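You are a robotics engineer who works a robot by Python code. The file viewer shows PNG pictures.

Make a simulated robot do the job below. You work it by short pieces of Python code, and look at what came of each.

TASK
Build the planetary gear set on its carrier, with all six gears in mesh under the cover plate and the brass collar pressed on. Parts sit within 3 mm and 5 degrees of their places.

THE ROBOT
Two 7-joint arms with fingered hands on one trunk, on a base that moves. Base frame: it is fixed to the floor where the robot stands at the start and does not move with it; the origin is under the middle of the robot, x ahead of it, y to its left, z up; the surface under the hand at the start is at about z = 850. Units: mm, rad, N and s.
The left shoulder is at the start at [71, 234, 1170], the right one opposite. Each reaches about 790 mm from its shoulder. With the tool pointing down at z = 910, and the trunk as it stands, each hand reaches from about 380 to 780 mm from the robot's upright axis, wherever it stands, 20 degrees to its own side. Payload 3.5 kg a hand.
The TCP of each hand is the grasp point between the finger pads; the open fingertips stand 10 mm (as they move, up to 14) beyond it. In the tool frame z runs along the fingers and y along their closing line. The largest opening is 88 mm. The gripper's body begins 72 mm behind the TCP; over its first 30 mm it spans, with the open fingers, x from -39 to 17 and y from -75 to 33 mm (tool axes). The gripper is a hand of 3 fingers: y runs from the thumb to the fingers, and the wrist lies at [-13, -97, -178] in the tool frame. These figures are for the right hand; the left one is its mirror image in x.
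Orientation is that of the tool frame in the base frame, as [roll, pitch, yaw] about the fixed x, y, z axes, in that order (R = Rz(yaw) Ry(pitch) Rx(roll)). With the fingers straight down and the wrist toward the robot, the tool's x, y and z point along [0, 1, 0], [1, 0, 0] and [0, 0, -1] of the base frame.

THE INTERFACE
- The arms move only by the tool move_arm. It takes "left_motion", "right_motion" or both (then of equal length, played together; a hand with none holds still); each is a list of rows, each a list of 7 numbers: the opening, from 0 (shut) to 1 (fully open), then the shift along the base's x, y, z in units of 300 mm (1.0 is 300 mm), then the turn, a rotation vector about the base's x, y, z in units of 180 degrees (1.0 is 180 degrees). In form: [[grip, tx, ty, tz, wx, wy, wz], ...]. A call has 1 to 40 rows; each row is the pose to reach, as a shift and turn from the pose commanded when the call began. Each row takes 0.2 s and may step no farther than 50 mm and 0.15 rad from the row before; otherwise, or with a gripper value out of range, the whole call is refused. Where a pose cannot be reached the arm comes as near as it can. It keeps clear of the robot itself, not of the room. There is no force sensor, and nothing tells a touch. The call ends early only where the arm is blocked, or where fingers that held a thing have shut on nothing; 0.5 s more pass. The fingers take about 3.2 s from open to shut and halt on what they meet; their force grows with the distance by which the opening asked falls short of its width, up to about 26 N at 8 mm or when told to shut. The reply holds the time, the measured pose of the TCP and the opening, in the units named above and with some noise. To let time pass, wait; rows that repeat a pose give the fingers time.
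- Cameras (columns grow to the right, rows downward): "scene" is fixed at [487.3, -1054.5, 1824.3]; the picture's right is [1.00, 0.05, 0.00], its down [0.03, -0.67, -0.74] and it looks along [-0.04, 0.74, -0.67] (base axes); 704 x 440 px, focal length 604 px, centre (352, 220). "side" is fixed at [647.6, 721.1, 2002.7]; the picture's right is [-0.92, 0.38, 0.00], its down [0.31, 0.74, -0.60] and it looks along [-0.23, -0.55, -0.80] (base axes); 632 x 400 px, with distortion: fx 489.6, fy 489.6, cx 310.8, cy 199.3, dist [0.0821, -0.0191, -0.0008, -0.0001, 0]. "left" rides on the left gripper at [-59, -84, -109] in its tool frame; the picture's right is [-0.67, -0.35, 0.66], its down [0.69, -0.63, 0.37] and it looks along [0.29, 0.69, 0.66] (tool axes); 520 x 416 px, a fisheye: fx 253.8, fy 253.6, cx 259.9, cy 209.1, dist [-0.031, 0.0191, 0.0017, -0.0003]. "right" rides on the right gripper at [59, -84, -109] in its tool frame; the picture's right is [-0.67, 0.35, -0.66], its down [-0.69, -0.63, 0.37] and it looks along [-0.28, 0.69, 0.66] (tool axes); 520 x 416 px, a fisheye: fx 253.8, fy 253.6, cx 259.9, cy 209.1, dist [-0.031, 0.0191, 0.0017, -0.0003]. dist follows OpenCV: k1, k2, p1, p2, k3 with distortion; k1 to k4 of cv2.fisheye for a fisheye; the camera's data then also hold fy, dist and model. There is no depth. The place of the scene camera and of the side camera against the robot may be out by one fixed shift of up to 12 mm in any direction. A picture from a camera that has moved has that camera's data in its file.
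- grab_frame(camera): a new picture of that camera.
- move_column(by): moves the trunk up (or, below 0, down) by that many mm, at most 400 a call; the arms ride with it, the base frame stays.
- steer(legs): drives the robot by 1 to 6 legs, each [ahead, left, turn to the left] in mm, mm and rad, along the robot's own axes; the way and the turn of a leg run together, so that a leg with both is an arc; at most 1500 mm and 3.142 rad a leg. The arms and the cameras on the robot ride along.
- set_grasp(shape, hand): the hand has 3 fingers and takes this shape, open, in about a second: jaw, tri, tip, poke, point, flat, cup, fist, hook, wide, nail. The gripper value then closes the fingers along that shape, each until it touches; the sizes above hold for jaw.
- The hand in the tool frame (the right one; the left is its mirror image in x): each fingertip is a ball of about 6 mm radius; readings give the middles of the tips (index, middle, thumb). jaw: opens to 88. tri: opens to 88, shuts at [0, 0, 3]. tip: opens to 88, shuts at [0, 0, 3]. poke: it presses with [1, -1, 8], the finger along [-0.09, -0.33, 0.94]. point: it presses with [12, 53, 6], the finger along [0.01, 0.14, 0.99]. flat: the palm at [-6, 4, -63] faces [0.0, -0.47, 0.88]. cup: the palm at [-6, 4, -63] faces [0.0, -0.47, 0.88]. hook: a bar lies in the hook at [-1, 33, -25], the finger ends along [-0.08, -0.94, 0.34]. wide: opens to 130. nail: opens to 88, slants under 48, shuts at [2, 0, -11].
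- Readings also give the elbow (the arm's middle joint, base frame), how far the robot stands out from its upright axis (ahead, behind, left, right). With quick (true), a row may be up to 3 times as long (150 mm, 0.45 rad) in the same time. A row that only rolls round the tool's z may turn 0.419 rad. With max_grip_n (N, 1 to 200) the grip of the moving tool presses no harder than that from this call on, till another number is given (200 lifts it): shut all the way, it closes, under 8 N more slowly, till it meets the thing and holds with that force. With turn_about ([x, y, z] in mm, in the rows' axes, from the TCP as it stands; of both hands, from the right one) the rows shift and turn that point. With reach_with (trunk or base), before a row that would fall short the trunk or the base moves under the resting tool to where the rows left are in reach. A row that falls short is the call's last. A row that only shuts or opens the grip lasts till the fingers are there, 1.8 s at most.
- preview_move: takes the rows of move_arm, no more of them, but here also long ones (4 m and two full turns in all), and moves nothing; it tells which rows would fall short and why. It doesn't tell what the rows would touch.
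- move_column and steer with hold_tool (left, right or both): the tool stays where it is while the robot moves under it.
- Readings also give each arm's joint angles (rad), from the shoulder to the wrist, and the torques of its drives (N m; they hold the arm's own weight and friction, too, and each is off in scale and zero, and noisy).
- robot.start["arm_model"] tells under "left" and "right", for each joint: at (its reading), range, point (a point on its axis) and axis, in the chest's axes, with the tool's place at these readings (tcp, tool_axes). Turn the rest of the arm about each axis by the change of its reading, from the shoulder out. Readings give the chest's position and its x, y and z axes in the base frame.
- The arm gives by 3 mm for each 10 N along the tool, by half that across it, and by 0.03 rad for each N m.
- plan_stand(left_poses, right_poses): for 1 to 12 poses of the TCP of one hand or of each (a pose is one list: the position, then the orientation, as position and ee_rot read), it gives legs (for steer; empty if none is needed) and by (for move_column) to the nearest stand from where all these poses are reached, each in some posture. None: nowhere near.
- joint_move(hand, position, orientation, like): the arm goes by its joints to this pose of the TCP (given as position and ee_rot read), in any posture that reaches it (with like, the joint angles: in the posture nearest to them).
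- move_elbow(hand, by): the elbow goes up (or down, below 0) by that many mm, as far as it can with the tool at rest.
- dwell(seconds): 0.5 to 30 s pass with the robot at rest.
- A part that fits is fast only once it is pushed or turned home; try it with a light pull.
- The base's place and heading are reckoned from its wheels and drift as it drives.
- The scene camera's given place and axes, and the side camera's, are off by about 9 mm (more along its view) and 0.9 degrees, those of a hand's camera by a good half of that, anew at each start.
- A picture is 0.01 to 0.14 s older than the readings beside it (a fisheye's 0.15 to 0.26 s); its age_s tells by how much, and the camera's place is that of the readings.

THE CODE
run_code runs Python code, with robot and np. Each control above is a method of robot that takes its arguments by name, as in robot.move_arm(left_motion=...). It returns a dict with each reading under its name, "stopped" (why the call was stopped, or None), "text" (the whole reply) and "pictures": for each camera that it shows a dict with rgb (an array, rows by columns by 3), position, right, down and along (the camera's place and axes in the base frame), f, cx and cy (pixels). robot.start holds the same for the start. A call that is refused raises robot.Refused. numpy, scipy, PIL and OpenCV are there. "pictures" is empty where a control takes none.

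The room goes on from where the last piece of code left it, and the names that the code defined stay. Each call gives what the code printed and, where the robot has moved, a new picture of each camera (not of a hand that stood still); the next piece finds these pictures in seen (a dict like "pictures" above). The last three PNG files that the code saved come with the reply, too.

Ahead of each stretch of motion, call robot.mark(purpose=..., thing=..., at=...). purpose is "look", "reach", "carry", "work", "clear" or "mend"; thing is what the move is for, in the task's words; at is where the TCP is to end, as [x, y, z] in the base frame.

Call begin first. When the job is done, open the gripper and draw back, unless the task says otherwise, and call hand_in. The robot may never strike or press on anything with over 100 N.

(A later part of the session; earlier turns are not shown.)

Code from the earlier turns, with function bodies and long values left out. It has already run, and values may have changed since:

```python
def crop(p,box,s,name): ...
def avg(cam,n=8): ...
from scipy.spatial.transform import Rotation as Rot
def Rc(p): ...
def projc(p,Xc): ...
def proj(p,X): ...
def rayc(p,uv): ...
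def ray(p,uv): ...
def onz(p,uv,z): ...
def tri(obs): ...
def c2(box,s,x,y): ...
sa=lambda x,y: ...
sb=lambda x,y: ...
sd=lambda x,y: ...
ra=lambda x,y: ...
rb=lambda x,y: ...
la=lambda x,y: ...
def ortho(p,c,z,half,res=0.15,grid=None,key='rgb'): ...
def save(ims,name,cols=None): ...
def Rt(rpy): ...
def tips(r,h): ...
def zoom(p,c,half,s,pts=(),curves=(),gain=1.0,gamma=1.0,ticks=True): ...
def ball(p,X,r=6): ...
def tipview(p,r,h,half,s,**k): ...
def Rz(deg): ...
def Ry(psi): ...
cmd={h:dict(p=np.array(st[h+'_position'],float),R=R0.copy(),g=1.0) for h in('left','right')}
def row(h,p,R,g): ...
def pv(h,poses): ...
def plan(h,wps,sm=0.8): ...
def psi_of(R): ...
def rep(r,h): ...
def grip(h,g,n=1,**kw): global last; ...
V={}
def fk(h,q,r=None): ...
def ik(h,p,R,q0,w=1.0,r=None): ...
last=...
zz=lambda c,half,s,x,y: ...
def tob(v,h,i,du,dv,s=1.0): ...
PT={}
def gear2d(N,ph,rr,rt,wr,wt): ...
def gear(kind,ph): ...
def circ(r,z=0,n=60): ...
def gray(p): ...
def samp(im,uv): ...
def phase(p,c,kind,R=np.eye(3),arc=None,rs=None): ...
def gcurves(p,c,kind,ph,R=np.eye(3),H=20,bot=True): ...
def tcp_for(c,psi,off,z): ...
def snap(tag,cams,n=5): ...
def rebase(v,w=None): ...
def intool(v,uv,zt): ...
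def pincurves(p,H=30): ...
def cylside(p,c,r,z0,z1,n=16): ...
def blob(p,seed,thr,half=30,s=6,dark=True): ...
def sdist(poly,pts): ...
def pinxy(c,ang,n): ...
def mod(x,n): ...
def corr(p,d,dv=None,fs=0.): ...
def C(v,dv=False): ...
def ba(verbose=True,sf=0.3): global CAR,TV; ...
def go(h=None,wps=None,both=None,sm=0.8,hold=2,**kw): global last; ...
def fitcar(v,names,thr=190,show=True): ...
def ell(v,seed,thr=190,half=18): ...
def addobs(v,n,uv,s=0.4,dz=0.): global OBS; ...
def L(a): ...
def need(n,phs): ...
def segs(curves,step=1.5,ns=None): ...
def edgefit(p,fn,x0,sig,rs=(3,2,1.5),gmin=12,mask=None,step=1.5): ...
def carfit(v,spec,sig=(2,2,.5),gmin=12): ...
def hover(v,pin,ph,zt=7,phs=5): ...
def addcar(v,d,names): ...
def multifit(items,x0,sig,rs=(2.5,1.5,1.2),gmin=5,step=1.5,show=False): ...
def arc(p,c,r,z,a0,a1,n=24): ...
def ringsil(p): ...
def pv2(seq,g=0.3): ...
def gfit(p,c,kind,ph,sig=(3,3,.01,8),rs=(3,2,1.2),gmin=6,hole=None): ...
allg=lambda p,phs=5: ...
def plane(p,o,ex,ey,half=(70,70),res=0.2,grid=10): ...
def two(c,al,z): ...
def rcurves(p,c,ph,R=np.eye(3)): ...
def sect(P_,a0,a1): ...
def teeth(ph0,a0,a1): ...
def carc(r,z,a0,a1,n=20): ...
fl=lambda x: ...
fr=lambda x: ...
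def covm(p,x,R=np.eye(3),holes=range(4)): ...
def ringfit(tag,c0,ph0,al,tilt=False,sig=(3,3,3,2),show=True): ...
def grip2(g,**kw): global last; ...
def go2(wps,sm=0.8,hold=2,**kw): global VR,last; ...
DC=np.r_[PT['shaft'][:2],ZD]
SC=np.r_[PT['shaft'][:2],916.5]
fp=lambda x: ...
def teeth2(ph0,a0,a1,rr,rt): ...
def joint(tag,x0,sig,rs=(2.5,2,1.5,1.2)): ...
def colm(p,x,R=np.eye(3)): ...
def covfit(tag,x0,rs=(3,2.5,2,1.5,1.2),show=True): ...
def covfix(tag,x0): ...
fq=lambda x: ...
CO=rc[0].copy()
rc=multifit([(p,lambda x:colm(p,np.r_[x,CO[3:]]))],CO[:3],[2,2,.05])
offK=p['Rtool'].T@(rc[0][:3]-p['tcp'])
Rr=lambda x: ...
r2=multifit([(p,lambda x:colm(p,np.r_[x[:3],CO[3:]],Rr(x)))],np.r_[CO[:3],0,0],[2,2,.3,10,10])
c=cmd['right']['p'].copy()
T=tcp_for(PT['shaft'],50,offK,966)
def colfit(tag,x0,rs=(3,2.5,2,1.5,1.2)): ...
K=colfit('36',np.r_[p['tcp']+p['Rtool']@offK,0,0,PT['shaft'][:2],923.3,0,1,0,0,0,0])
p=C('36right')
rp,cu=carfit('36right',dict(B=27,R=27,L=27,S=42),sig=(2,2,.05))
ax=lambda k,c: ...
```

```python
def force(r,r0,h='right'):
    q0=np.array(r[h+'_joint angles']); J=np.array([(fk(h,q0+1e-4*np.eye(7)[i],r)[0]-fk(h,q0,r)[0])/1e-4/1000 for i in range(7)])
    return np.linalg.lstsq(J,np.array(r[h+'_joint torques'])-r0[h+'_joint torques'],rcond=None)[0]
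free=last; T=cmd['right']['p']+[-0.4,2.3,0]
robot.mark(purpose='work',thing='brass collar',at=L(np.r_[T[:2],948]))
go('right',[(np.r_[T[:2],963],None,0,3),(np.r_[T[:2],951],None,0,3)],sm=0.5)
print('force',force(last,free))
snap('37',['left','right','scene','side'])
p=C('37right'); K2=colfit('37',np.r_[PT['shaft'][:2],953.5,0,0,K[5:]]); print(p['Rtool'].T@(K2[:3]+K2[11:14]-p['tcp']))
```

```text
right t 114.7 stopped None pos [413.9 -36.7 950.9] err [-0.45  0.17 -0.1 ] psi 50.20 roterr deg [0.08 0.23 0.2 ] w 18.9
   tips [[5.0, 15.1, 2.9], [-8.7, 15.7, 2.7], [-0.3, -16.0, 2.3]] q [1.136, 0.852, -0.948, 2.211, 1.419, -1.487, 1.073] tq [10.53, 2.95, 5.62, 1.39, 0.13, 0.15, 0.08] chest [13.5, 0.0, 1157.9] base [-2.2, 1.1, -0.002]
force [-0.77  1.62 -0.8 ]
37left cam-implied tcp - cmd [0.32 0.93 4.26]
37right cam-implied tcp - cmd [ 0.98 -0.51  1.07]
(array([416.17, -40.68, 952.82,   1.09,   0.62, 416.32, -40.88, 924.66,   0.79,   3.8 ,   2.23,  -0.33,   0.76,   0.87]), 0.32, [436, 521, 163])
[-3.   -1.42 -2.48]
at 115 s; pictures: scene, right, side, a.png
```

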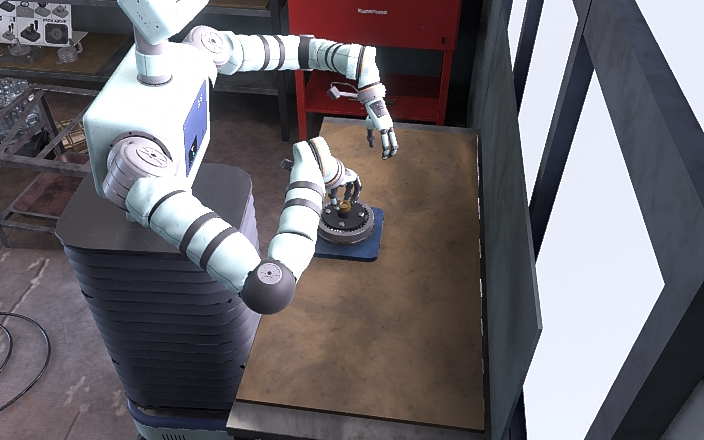

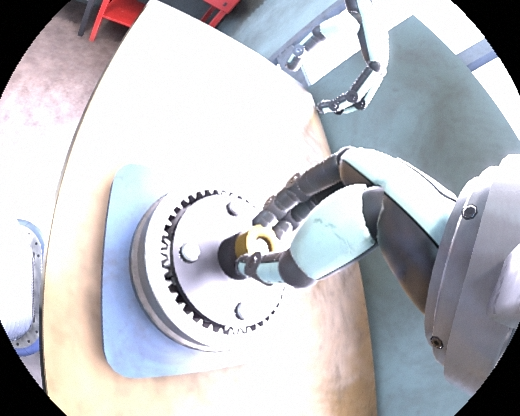

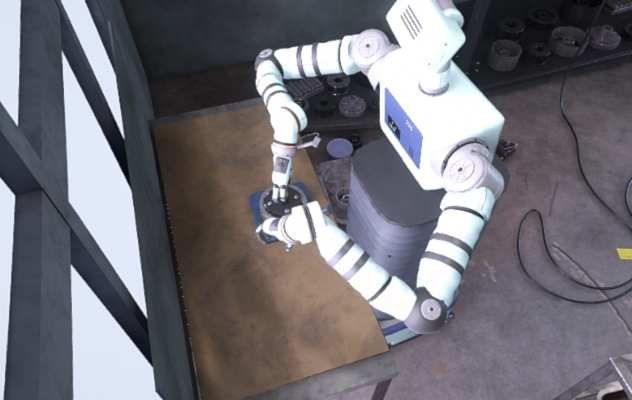

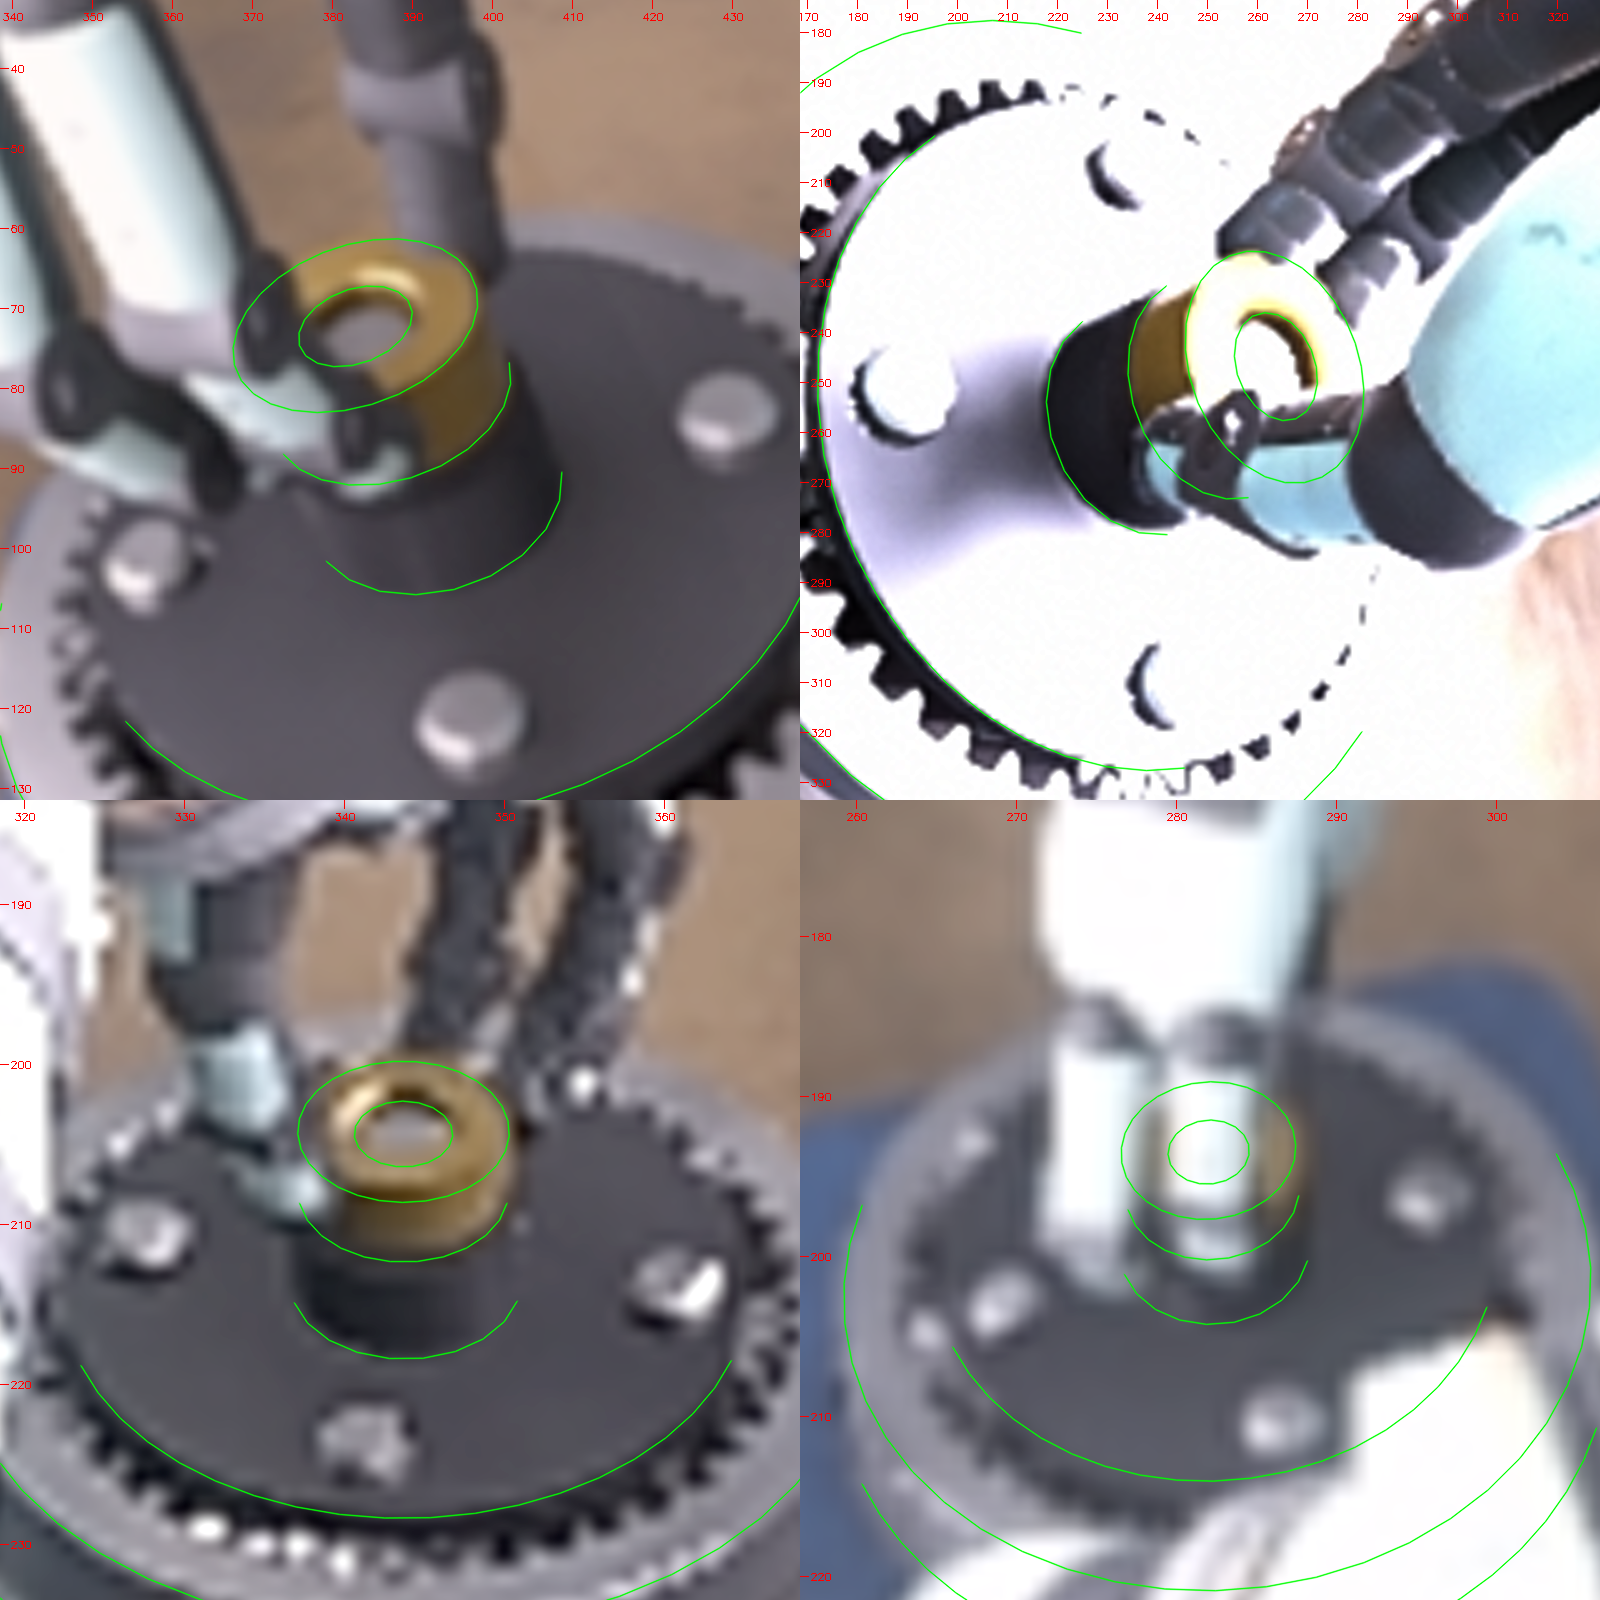

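```python
free=last
go('right',[(np.r_[T[:2],940.5],None,0,2.2)],sm=0.5,hold=2,max_grip_n=26)
print('force',force(last,free))
snap('38',['left','right','scene','side'])
p=C('38right'); K3=colfit('38',np.r_[PT['shaft'][:2],950,0,0,K2[5:]]); print(p['Rtool'].T@(K3[:3]+K3[11:14]-p['tcp']))
```

```text
right t 116.4 stopped None pos [412.4 -34.4 946.1] err [-1.95  2.47  5.6 ] psi 50.09 roterr deg [ 0.16 -0.21  0.09] w 17.7
   tips [[1.9, 14.5, 3.1], [-10.6, 16.2, 3.5], [-2.8, -16.6, 2.0]] q [1.122, 0.843, -0.955, 2.21, 1.389, -1.478, 1.072] tq [4.51, 4.76, 0.18, -0.34, 0.83, -0.96, -0.05] chest [11.8, 1.3, 1157.7] base [-2.2, 1.1, -0.002]
force [ -0.76  -4.23 -14.74]
38left cam-implied tcp - cmd [-1.39  2.53  3.44]
38right cam-implied tcp - cmd [-1.81  1.71  6.43]
(array([416.31, -39.26, 950.33,   3.85,   1.46, 416.39, -40.82, 924.62,   1.51,   4.31,   2.49,   0.16,  -0.03,  -2.57]), 0.32, [440, 532, 178])
[-4.59 -0.74 -4.22]
at 116 s; pictures: scene, right, side, a.png
```

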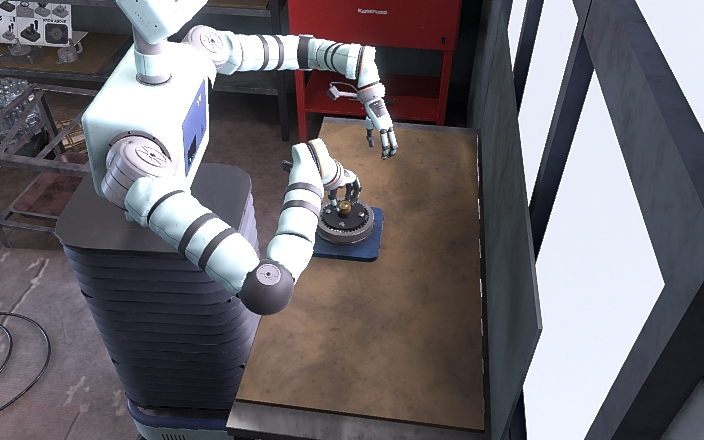

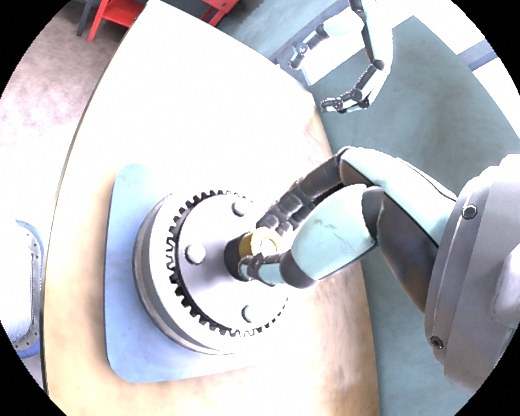

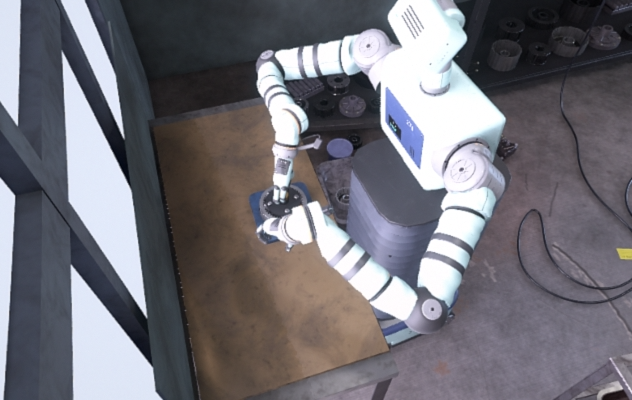

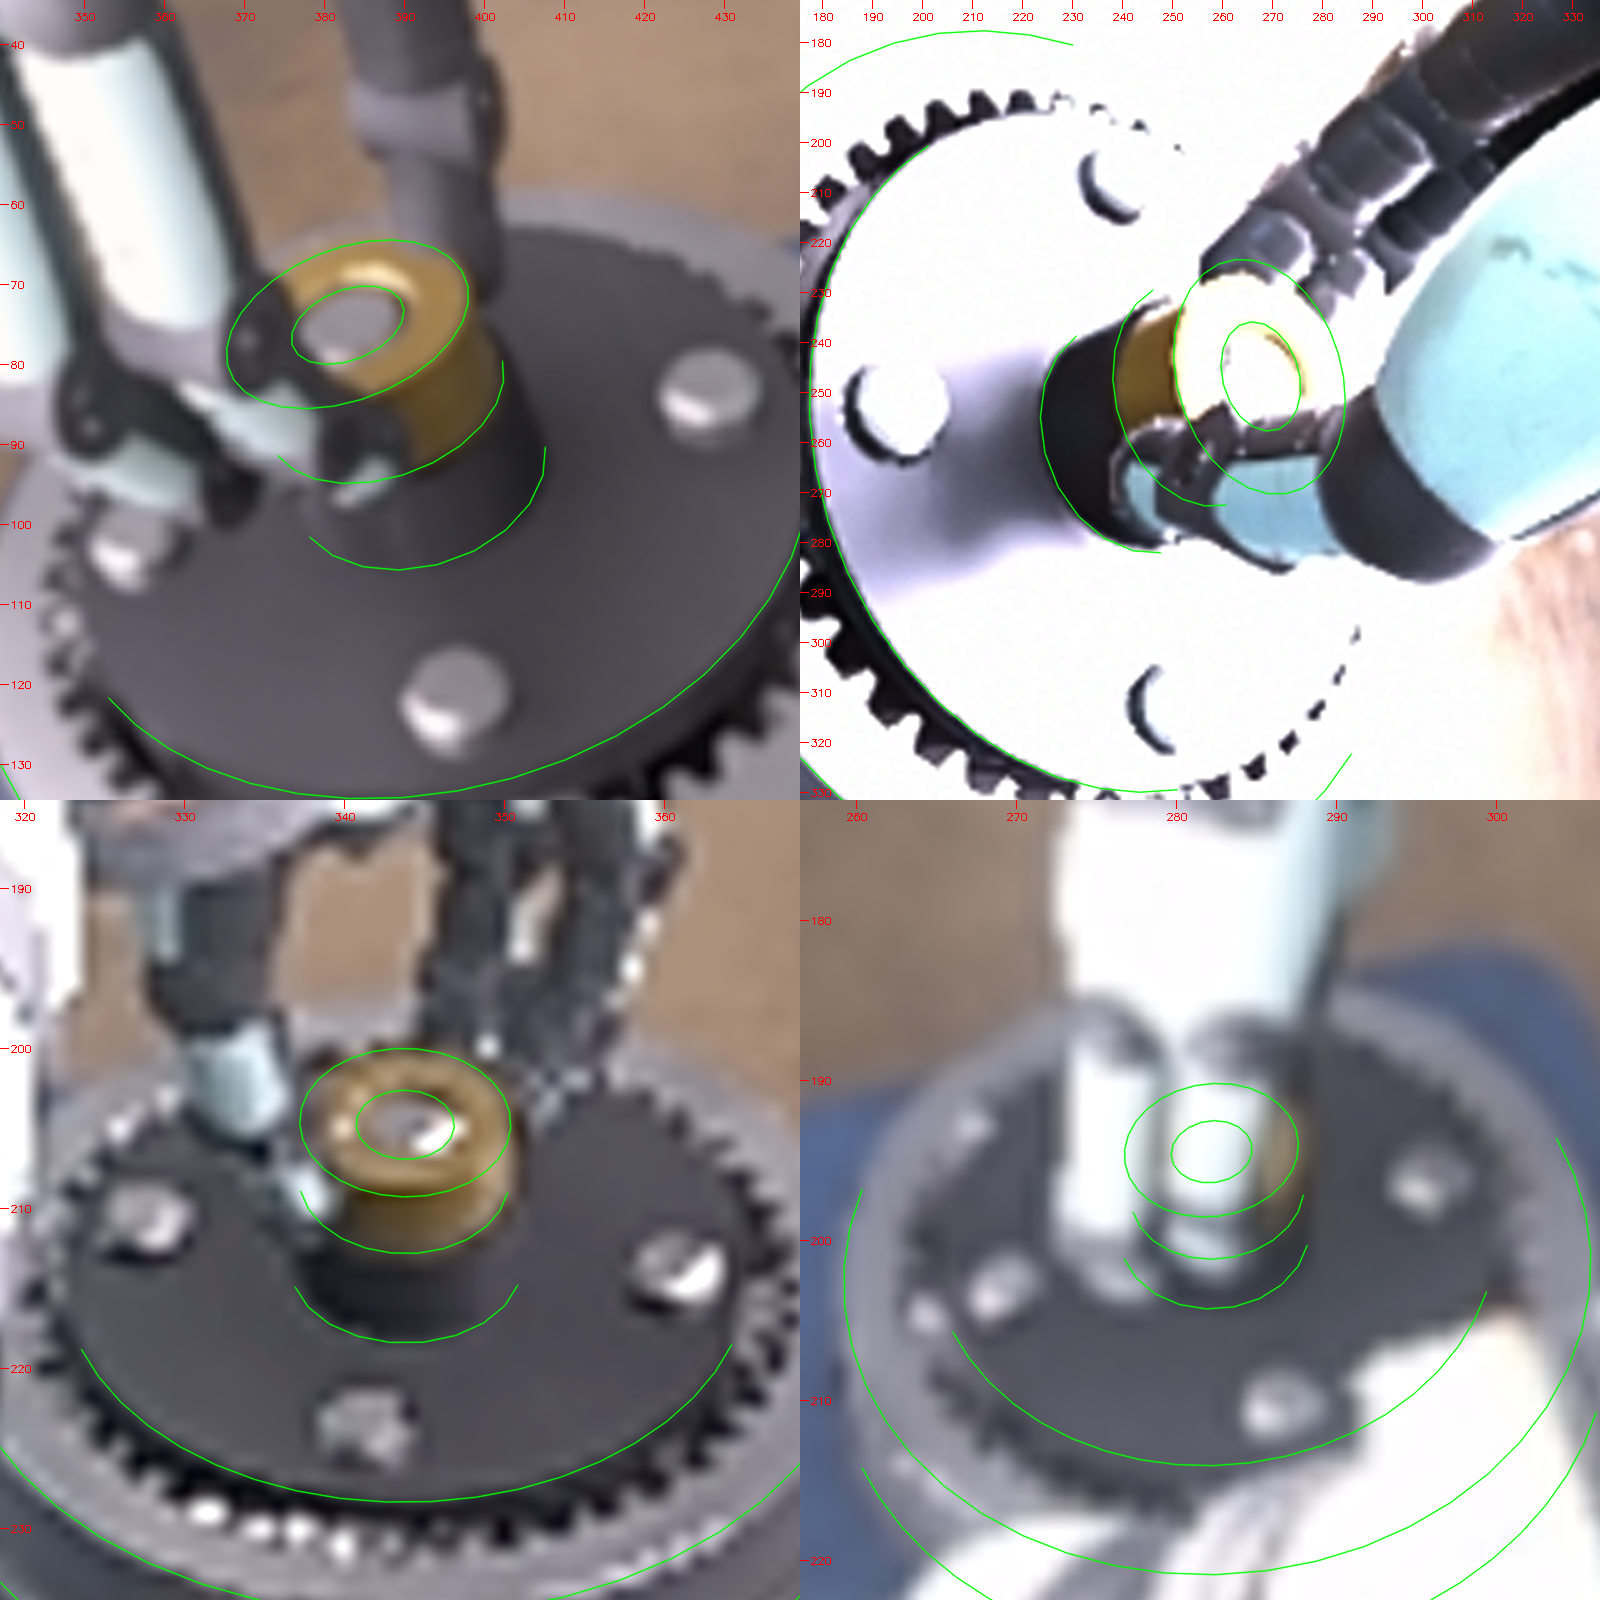

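```python
robot.mark(purpose='work',thing='brass collar',at=L(np.r_[T[:2],951]))
go('right',[(np.r_[T[:2],951.3],None,0,2.7)],sm=0.5,hold=1)
print('force',force(last,free))
snap('39',['left','right','scene','side'])
p=C('39right'); K4=colfit('39',np.r_[PT['shaft'][:2],951.5,0,0,K2[5:]]); print(p['Rtool'].T@(K4[:3]+K4[11:14]-p['tcp']))
save([zoom(V[t+'left'],(385,80),30,9) for t in('37','38','39')]+[zoom(V[t+'scene'],(344,207),15,18) for t in('37','38','39')],'a.png',3)
```

```text
right t 117.7 stopped None pos [413.3 -34.  949. ] err [-1.05  2.87 -2.3 ] psi 50.15 roterr deg [0.03 0.27 0.15] w 17.0
   tips [[1.9, 14.5, 3.1], [-10.6, 16.2, 3.5], [-1.0, -16.4, 2.3]] q [1.134, 0.848, -0.953, 2.215, 1.408, -1.485, 1.08] tq [12.44, 5.17, 8.54, 1.61, -0.65, -0.12, 0.05] chest [14.0, 1.4, 1158.2] base [-2.2, 1.1, -0.002]
force [-0.1  -5.98  8.51]
39left cam-implied tcp - cmd [-0.24  2.66  3.85]
39right cam-implied tcp - cmd [-1.01  2.61 -2.77]
(array([416.37, -40.77, 949.41,   3.59,   2.44, 416.21, -40.86, 924.81,   0.47,   4.01,   2.2 ,   0.06,   0.44,   2.58]), 0.3, [429, 533, 166])
[-5.13 -2.03 -2.  ]
at 118 s; pictures: scene, side, a.png
```

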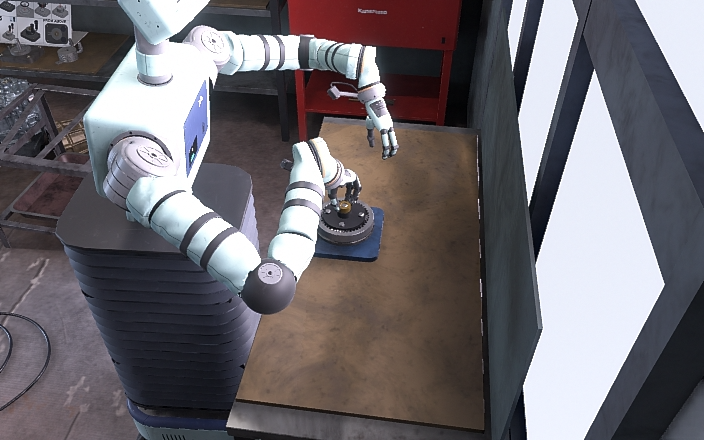

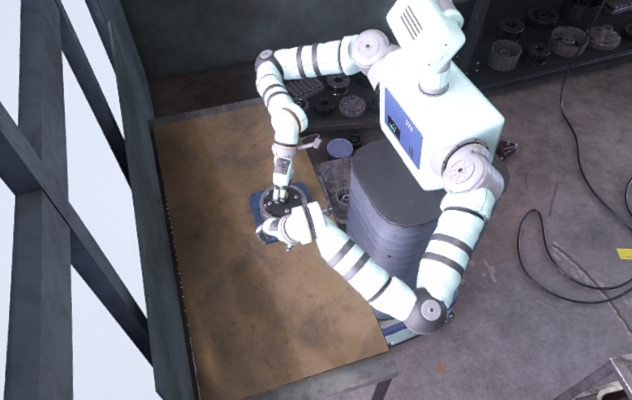

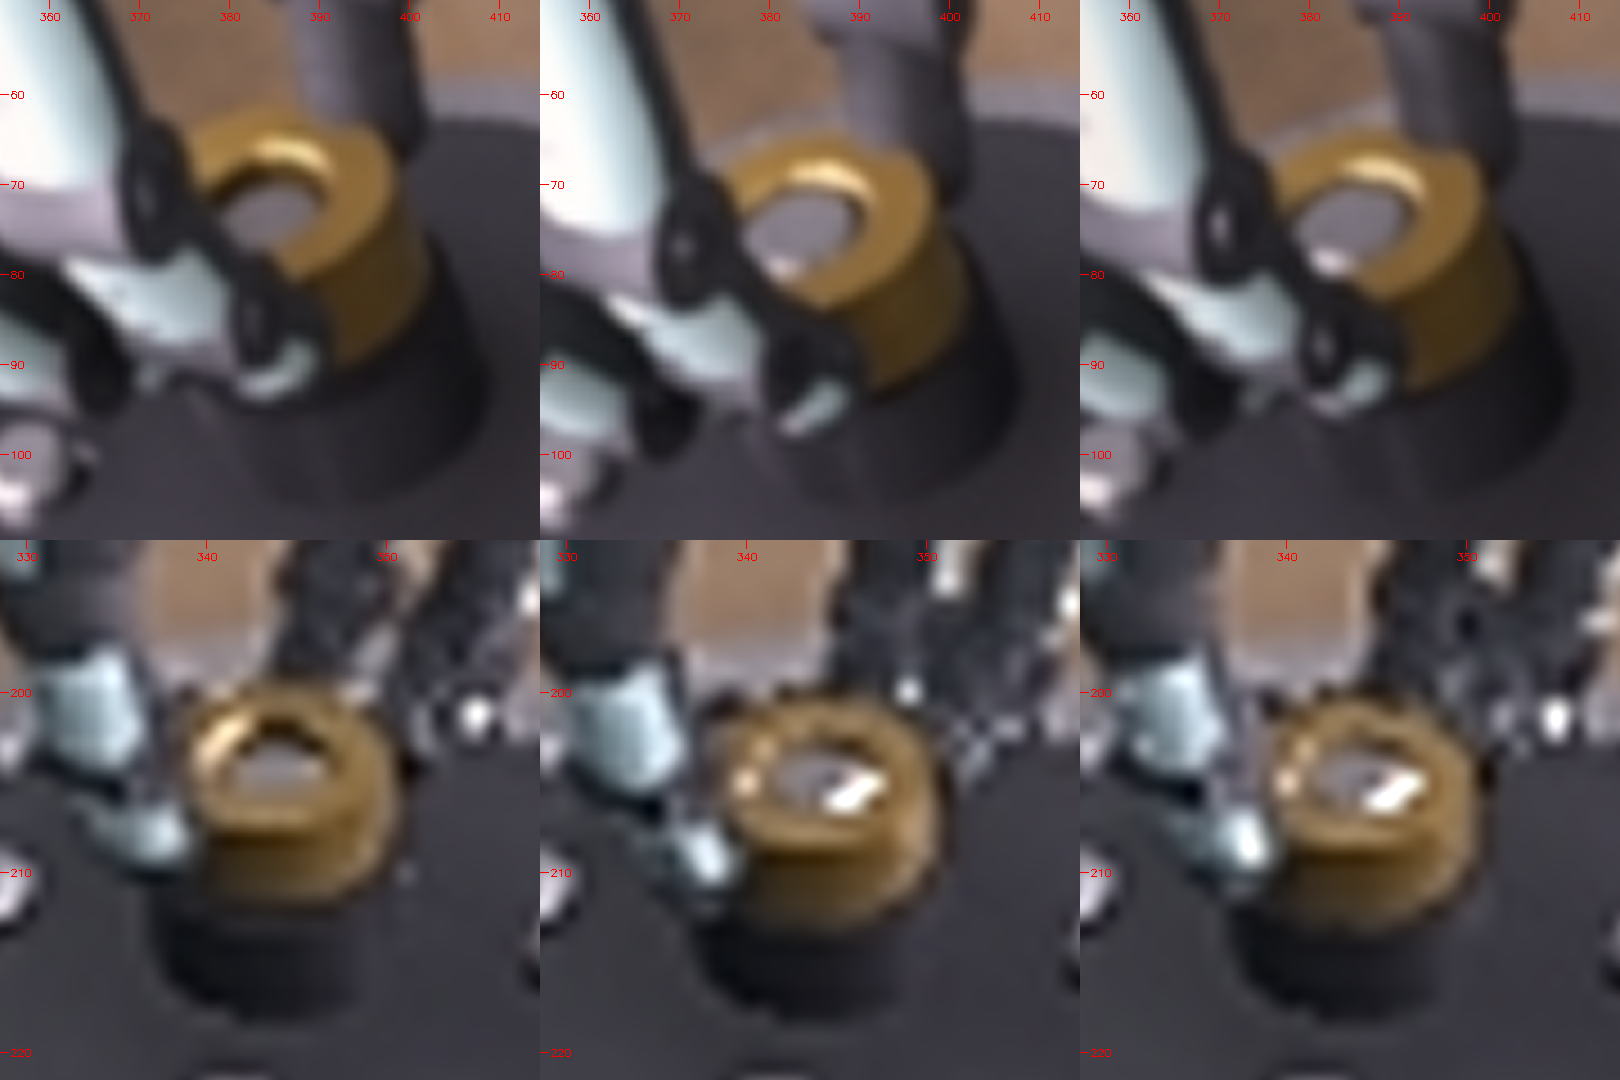

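```python
go('right',[(cmd['right']['p']+[0.9,-2.2,0.3],None,0,2.5)],sm=0.4,hold=1)
print('force',force(last,free))
snap('40',['left','right','scene','side'])
save([zoom(V[t+'left'],(385,80),30,9) for t in('37','39','40')]+[zoom(V[t+'scene'],(344,207),15,18) for t in('37','39','40')],'a.png',3)
```

```text
right t 118.4 stopped None pos [412.9 -34.6 949. ] err [-2.35  4.47 -2.6 ] psi 50.15 roterr deg [0.24 0.25 0.15] w 16.4
   tips [[2.5, 14.0, 2.5], [-10.6, 16.2, 3.5], [-0.3, -17.4, 3.0]] q [1.131, 0.853, -0.951, 2.215, 1.41, -1.48, 1.073] tq [12.81, 6.72, 9.03, 0.81, -0.94, -0.59, -0.09] chest [14.6, 2.5, 1156.8] base [-2.2, 1.2, -0.002]
force [ 1.37 -9.1   9.75]
40left cam-implied tcp - cmd [1.08 3.03 3.95]
40right cam-implied tcp - cmd [-1.55  3.02 -1.35]
at 118 s; pictures: scene, side, a.png
```

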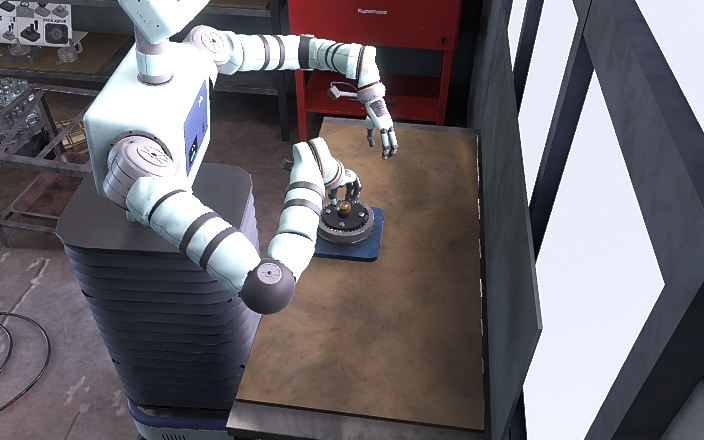

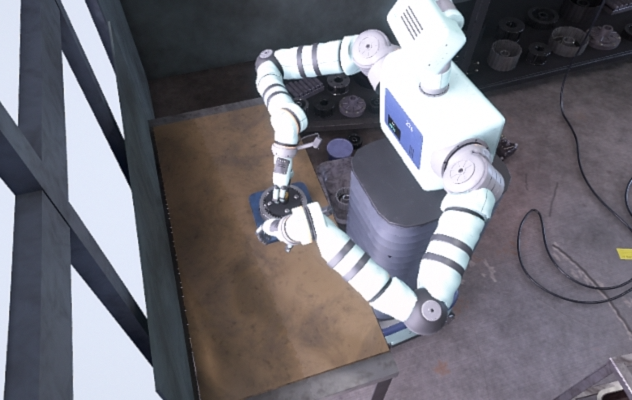

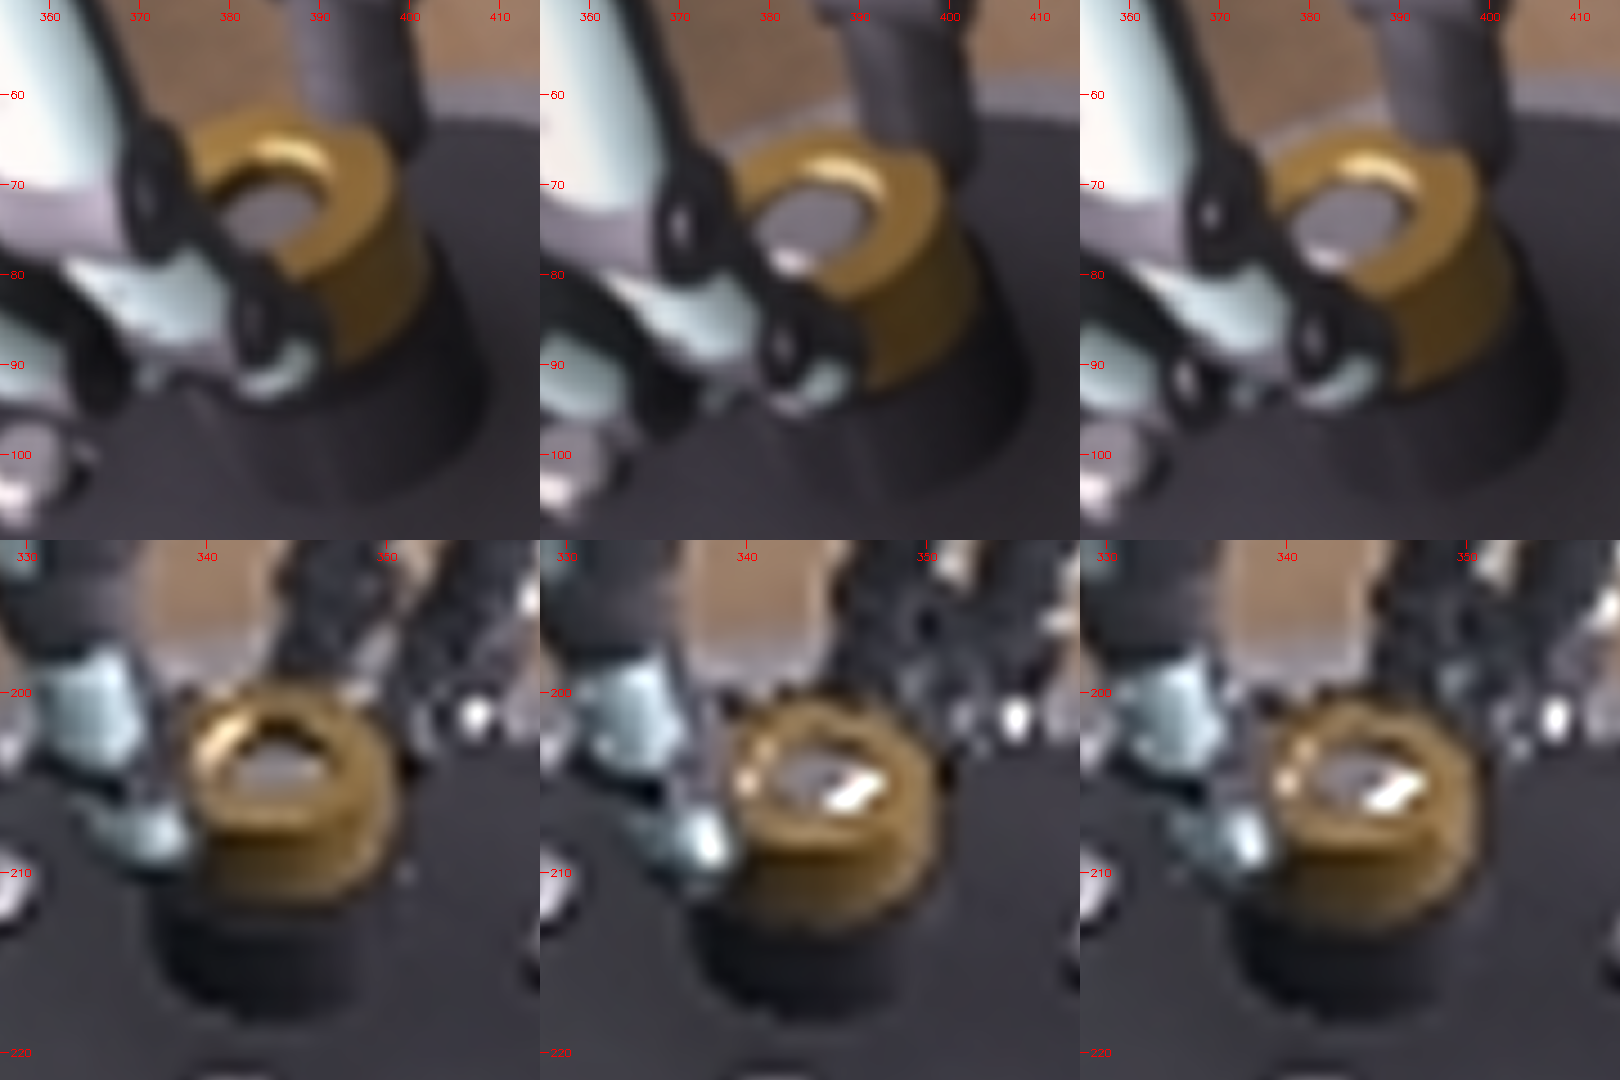

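```python
robot.mark(purpose='mend',thing='brass collar',at=L(cmd['right']['p']+[-1.8,5.8,0]))
go('right',[(cmd['right']['p']+[-1.8,5.8,0],None,0,3.5)],sm=0.4,hold=1)
print('force',force(last,free))
snap('41',['left','right','scene','side'])
save([zoom(V[t+'left'],(385,80),30,9) for t in('37','39','41')]+[zoom(V[t+'scene'],(344,207),15,18) for t in('37','39','41')],'a.png',3)
```

```text
right t 119.7 stopped None pos [411.5 -27.4 951.6] err [-1.95  5.87  0.  ] psi 50.09 roterr deg [0.26 0.45 0.09] w 11.0
   tips [[7.5, 3.9, 1.0], [-8.3, 13.8, 3.6], [6.7, -2.3, -2.2]] q [1.147, 0.836, -0.958, 2.21, 1.414, -1.492, 1.096] tq [11.17, 7.72, 6.94, -0.9, -1.34, -1.51, -0.22] chest [12.2, 1.7, 1157.4] base [-2.2, 1.2, -0.002]
force [ 4.85 -9.54  2.95]
41left cam-implied tcp - cmd [0.96 2.74 3.73]
41right cam-implied tcp - cmd [-0.77  3.55  2.36]
at 120 s; pictures: scene, right, side, a.png
```

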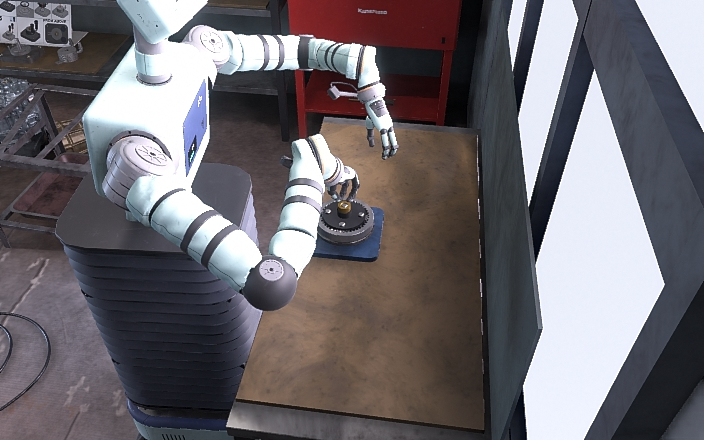

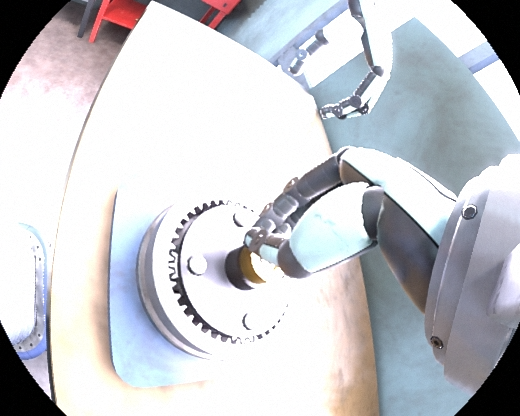

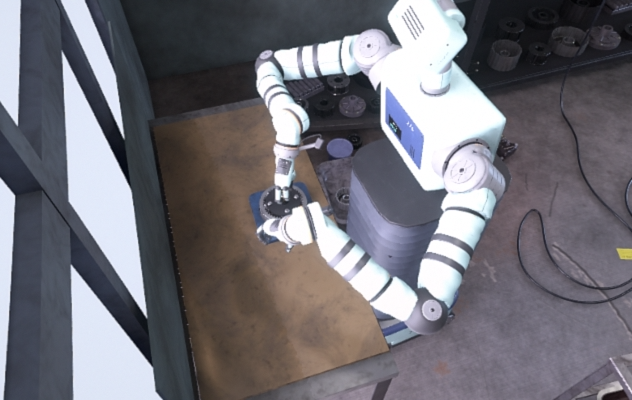

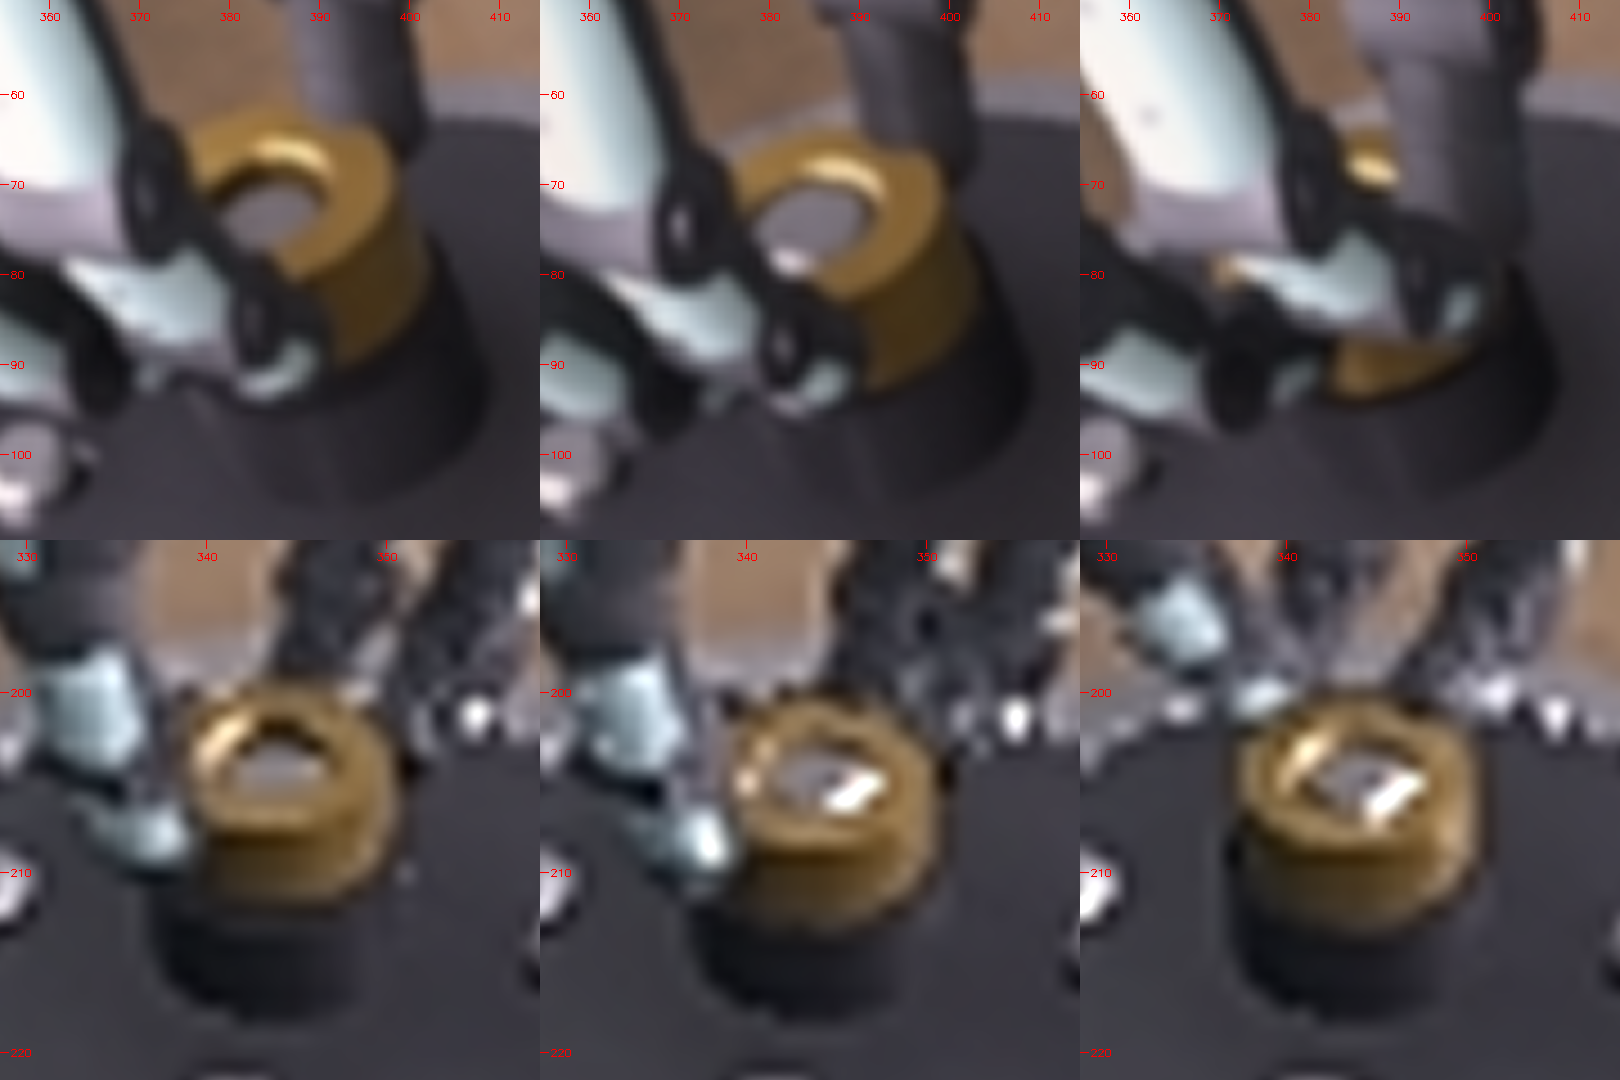

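```python
def yel(v):
    f=V[v]['f32']; f=f/f[100:140,330:470].mean((0,1)); return f
sc_=C('41scene')
for t in('38','39','40','41'):
    k=C(t+'scene'); fn=lambda x:[c_+x for c_ in[proj(k,np.r_[PT['shaft'][:2],950.3]+carc(14.8,-11.6,235,350,12)),proj(k,np.r_[PT['shaft'][:2],950.3]+carc(14.8,-.5,250,380,12))]]
    print(t,edgefit(k,fn,[0,0],[2,2],rs=(1.2,1.),gmin=3,step=.5))
save([zoom(V[t+'scene'],(344,207),11,20,gamma=.7) for t in('38','39','40','41')]+[zoom(V[t+'right'],(258,255),37,6,gamma=1.6) for t in('38','39','40','41')],'a.png',4)
```

```text
38 (array([-0.4 , -0.27]), 0.34, 46, 49)
39 (array([-0.27, -0.38]), 0.24, 47, 49)
40 (array([-0.3 , -0.32]), 0.31, 46, 49)
41 (array([-0.16, -0.39]), 0.31, 47, 49)
at 120 s; pictures: a.png
```

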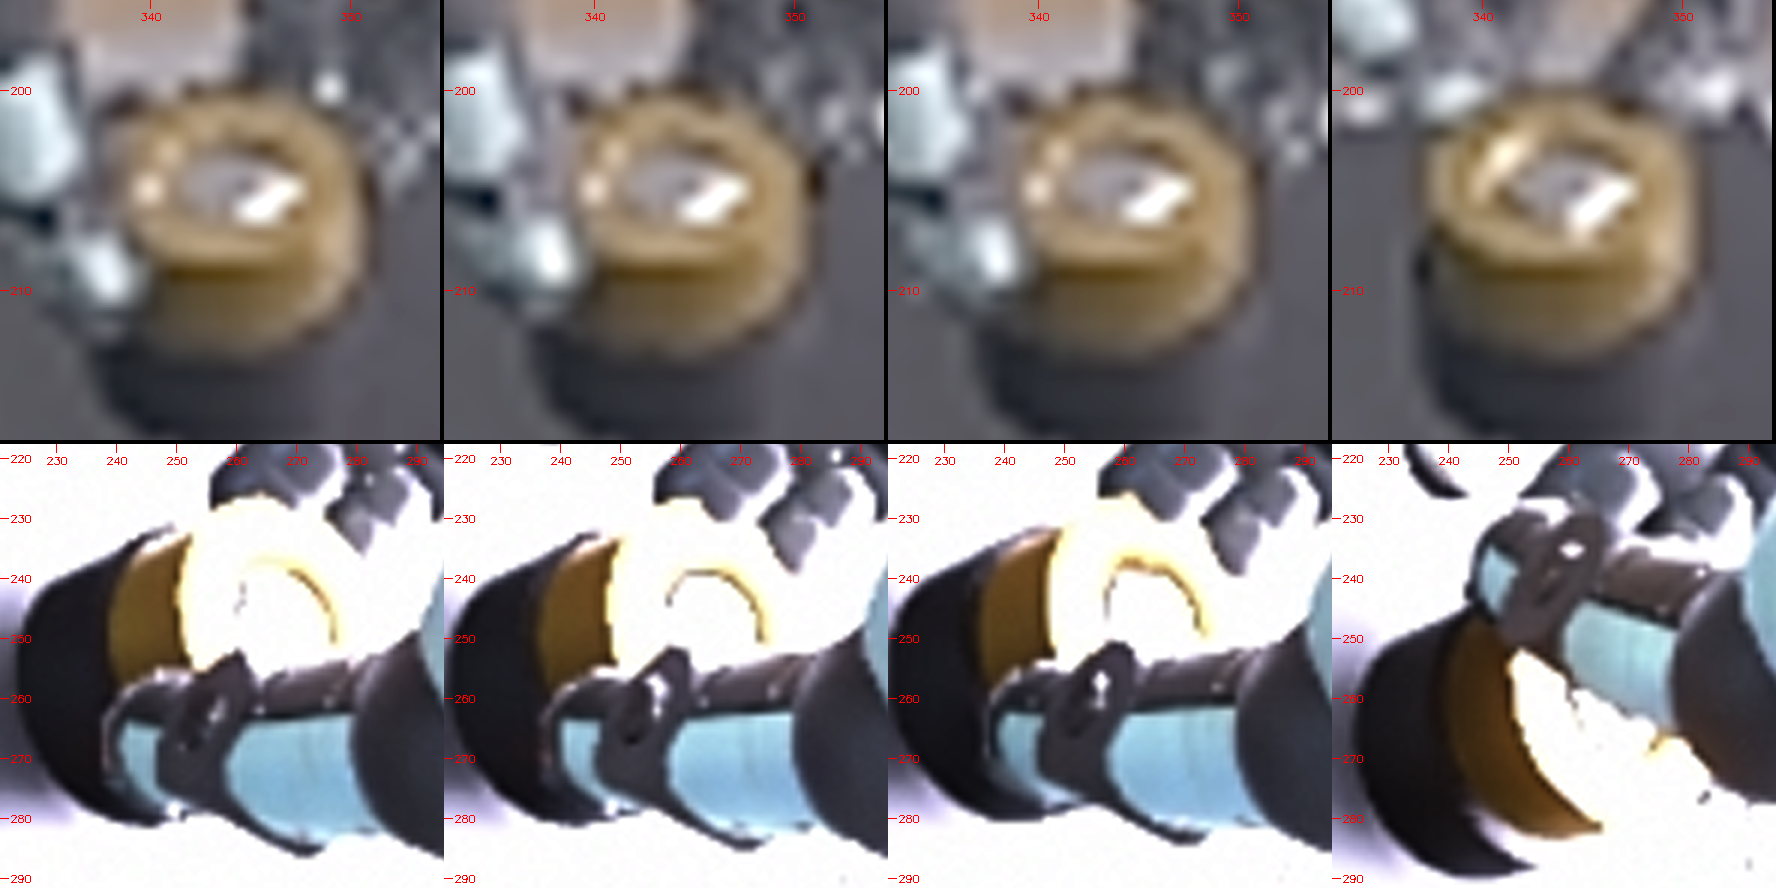

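```python
c=cmd['right']['p'].copy(); TC=np.array([415.2,-39.4,948.0])
robot.mark(purpose='mend',thing='brass collar',at=L(TC))
go('right',[(c+[0,2,8],None,0.2,4),(TC+[0,1,10],None,0.48,1.6),(TC,None,0.48,4)],sm=0.5,hold=1,max_grip_n=12)
free2=last
snap('42',['left','right','scene','side'])
p=C('42right'); rc=multifit([(p,lambda x:[colm(p,np.r_[x,CO[3:]])[i] for i in(0,2)])],np.r_[PT['shaft'][:2],950.3],[2,2,.05]); print(rc,p['Rtool'].T@(rc[0]-p['tcp']))
save([zoom(V['42left'],(385,80),30,9),zoom(V['42scene'],(344,207),15,18),zoom(p,(255,250),45,6,proj(p,tips(last,'right')),colm(p,np.r_[rc[0],CO[3:]]),gamma=1.5)],'a.png',3)
```

```text
right t 122.4 stopped None pos [414.9 -37.9 948.6] err [-0.3  1.5  0.6] psi 49.86 roterr deg [ 0.08  0.15 -0.14] w 41.1
   tips [[5.8, 27.3, 3.4], [-8.5, 27.4, 3.3], [0.9, -27.4, 1.5]] q [1.127, 0.857, -0.953, 2.213, 1.401, -1.475, 1.072] tq [10.9, 3.15, 5.79, 0.91, -0.14, 0.25, -0.01] chest [13.0, 0.0, 1157.6] base [-2.2, 1.1, -0.002]
42left cam-implied tcp - cmd [-0.01  1.73  3.83]
42right cam-implied tcp - cmd [-1.54 -0.8  -0.33]
(array([417.38, -39.16, 950.31]), 0.19, [76]) [-1.99  1.76 -2.26]
at 122 s; pictures: scene, right, side, a.png
```

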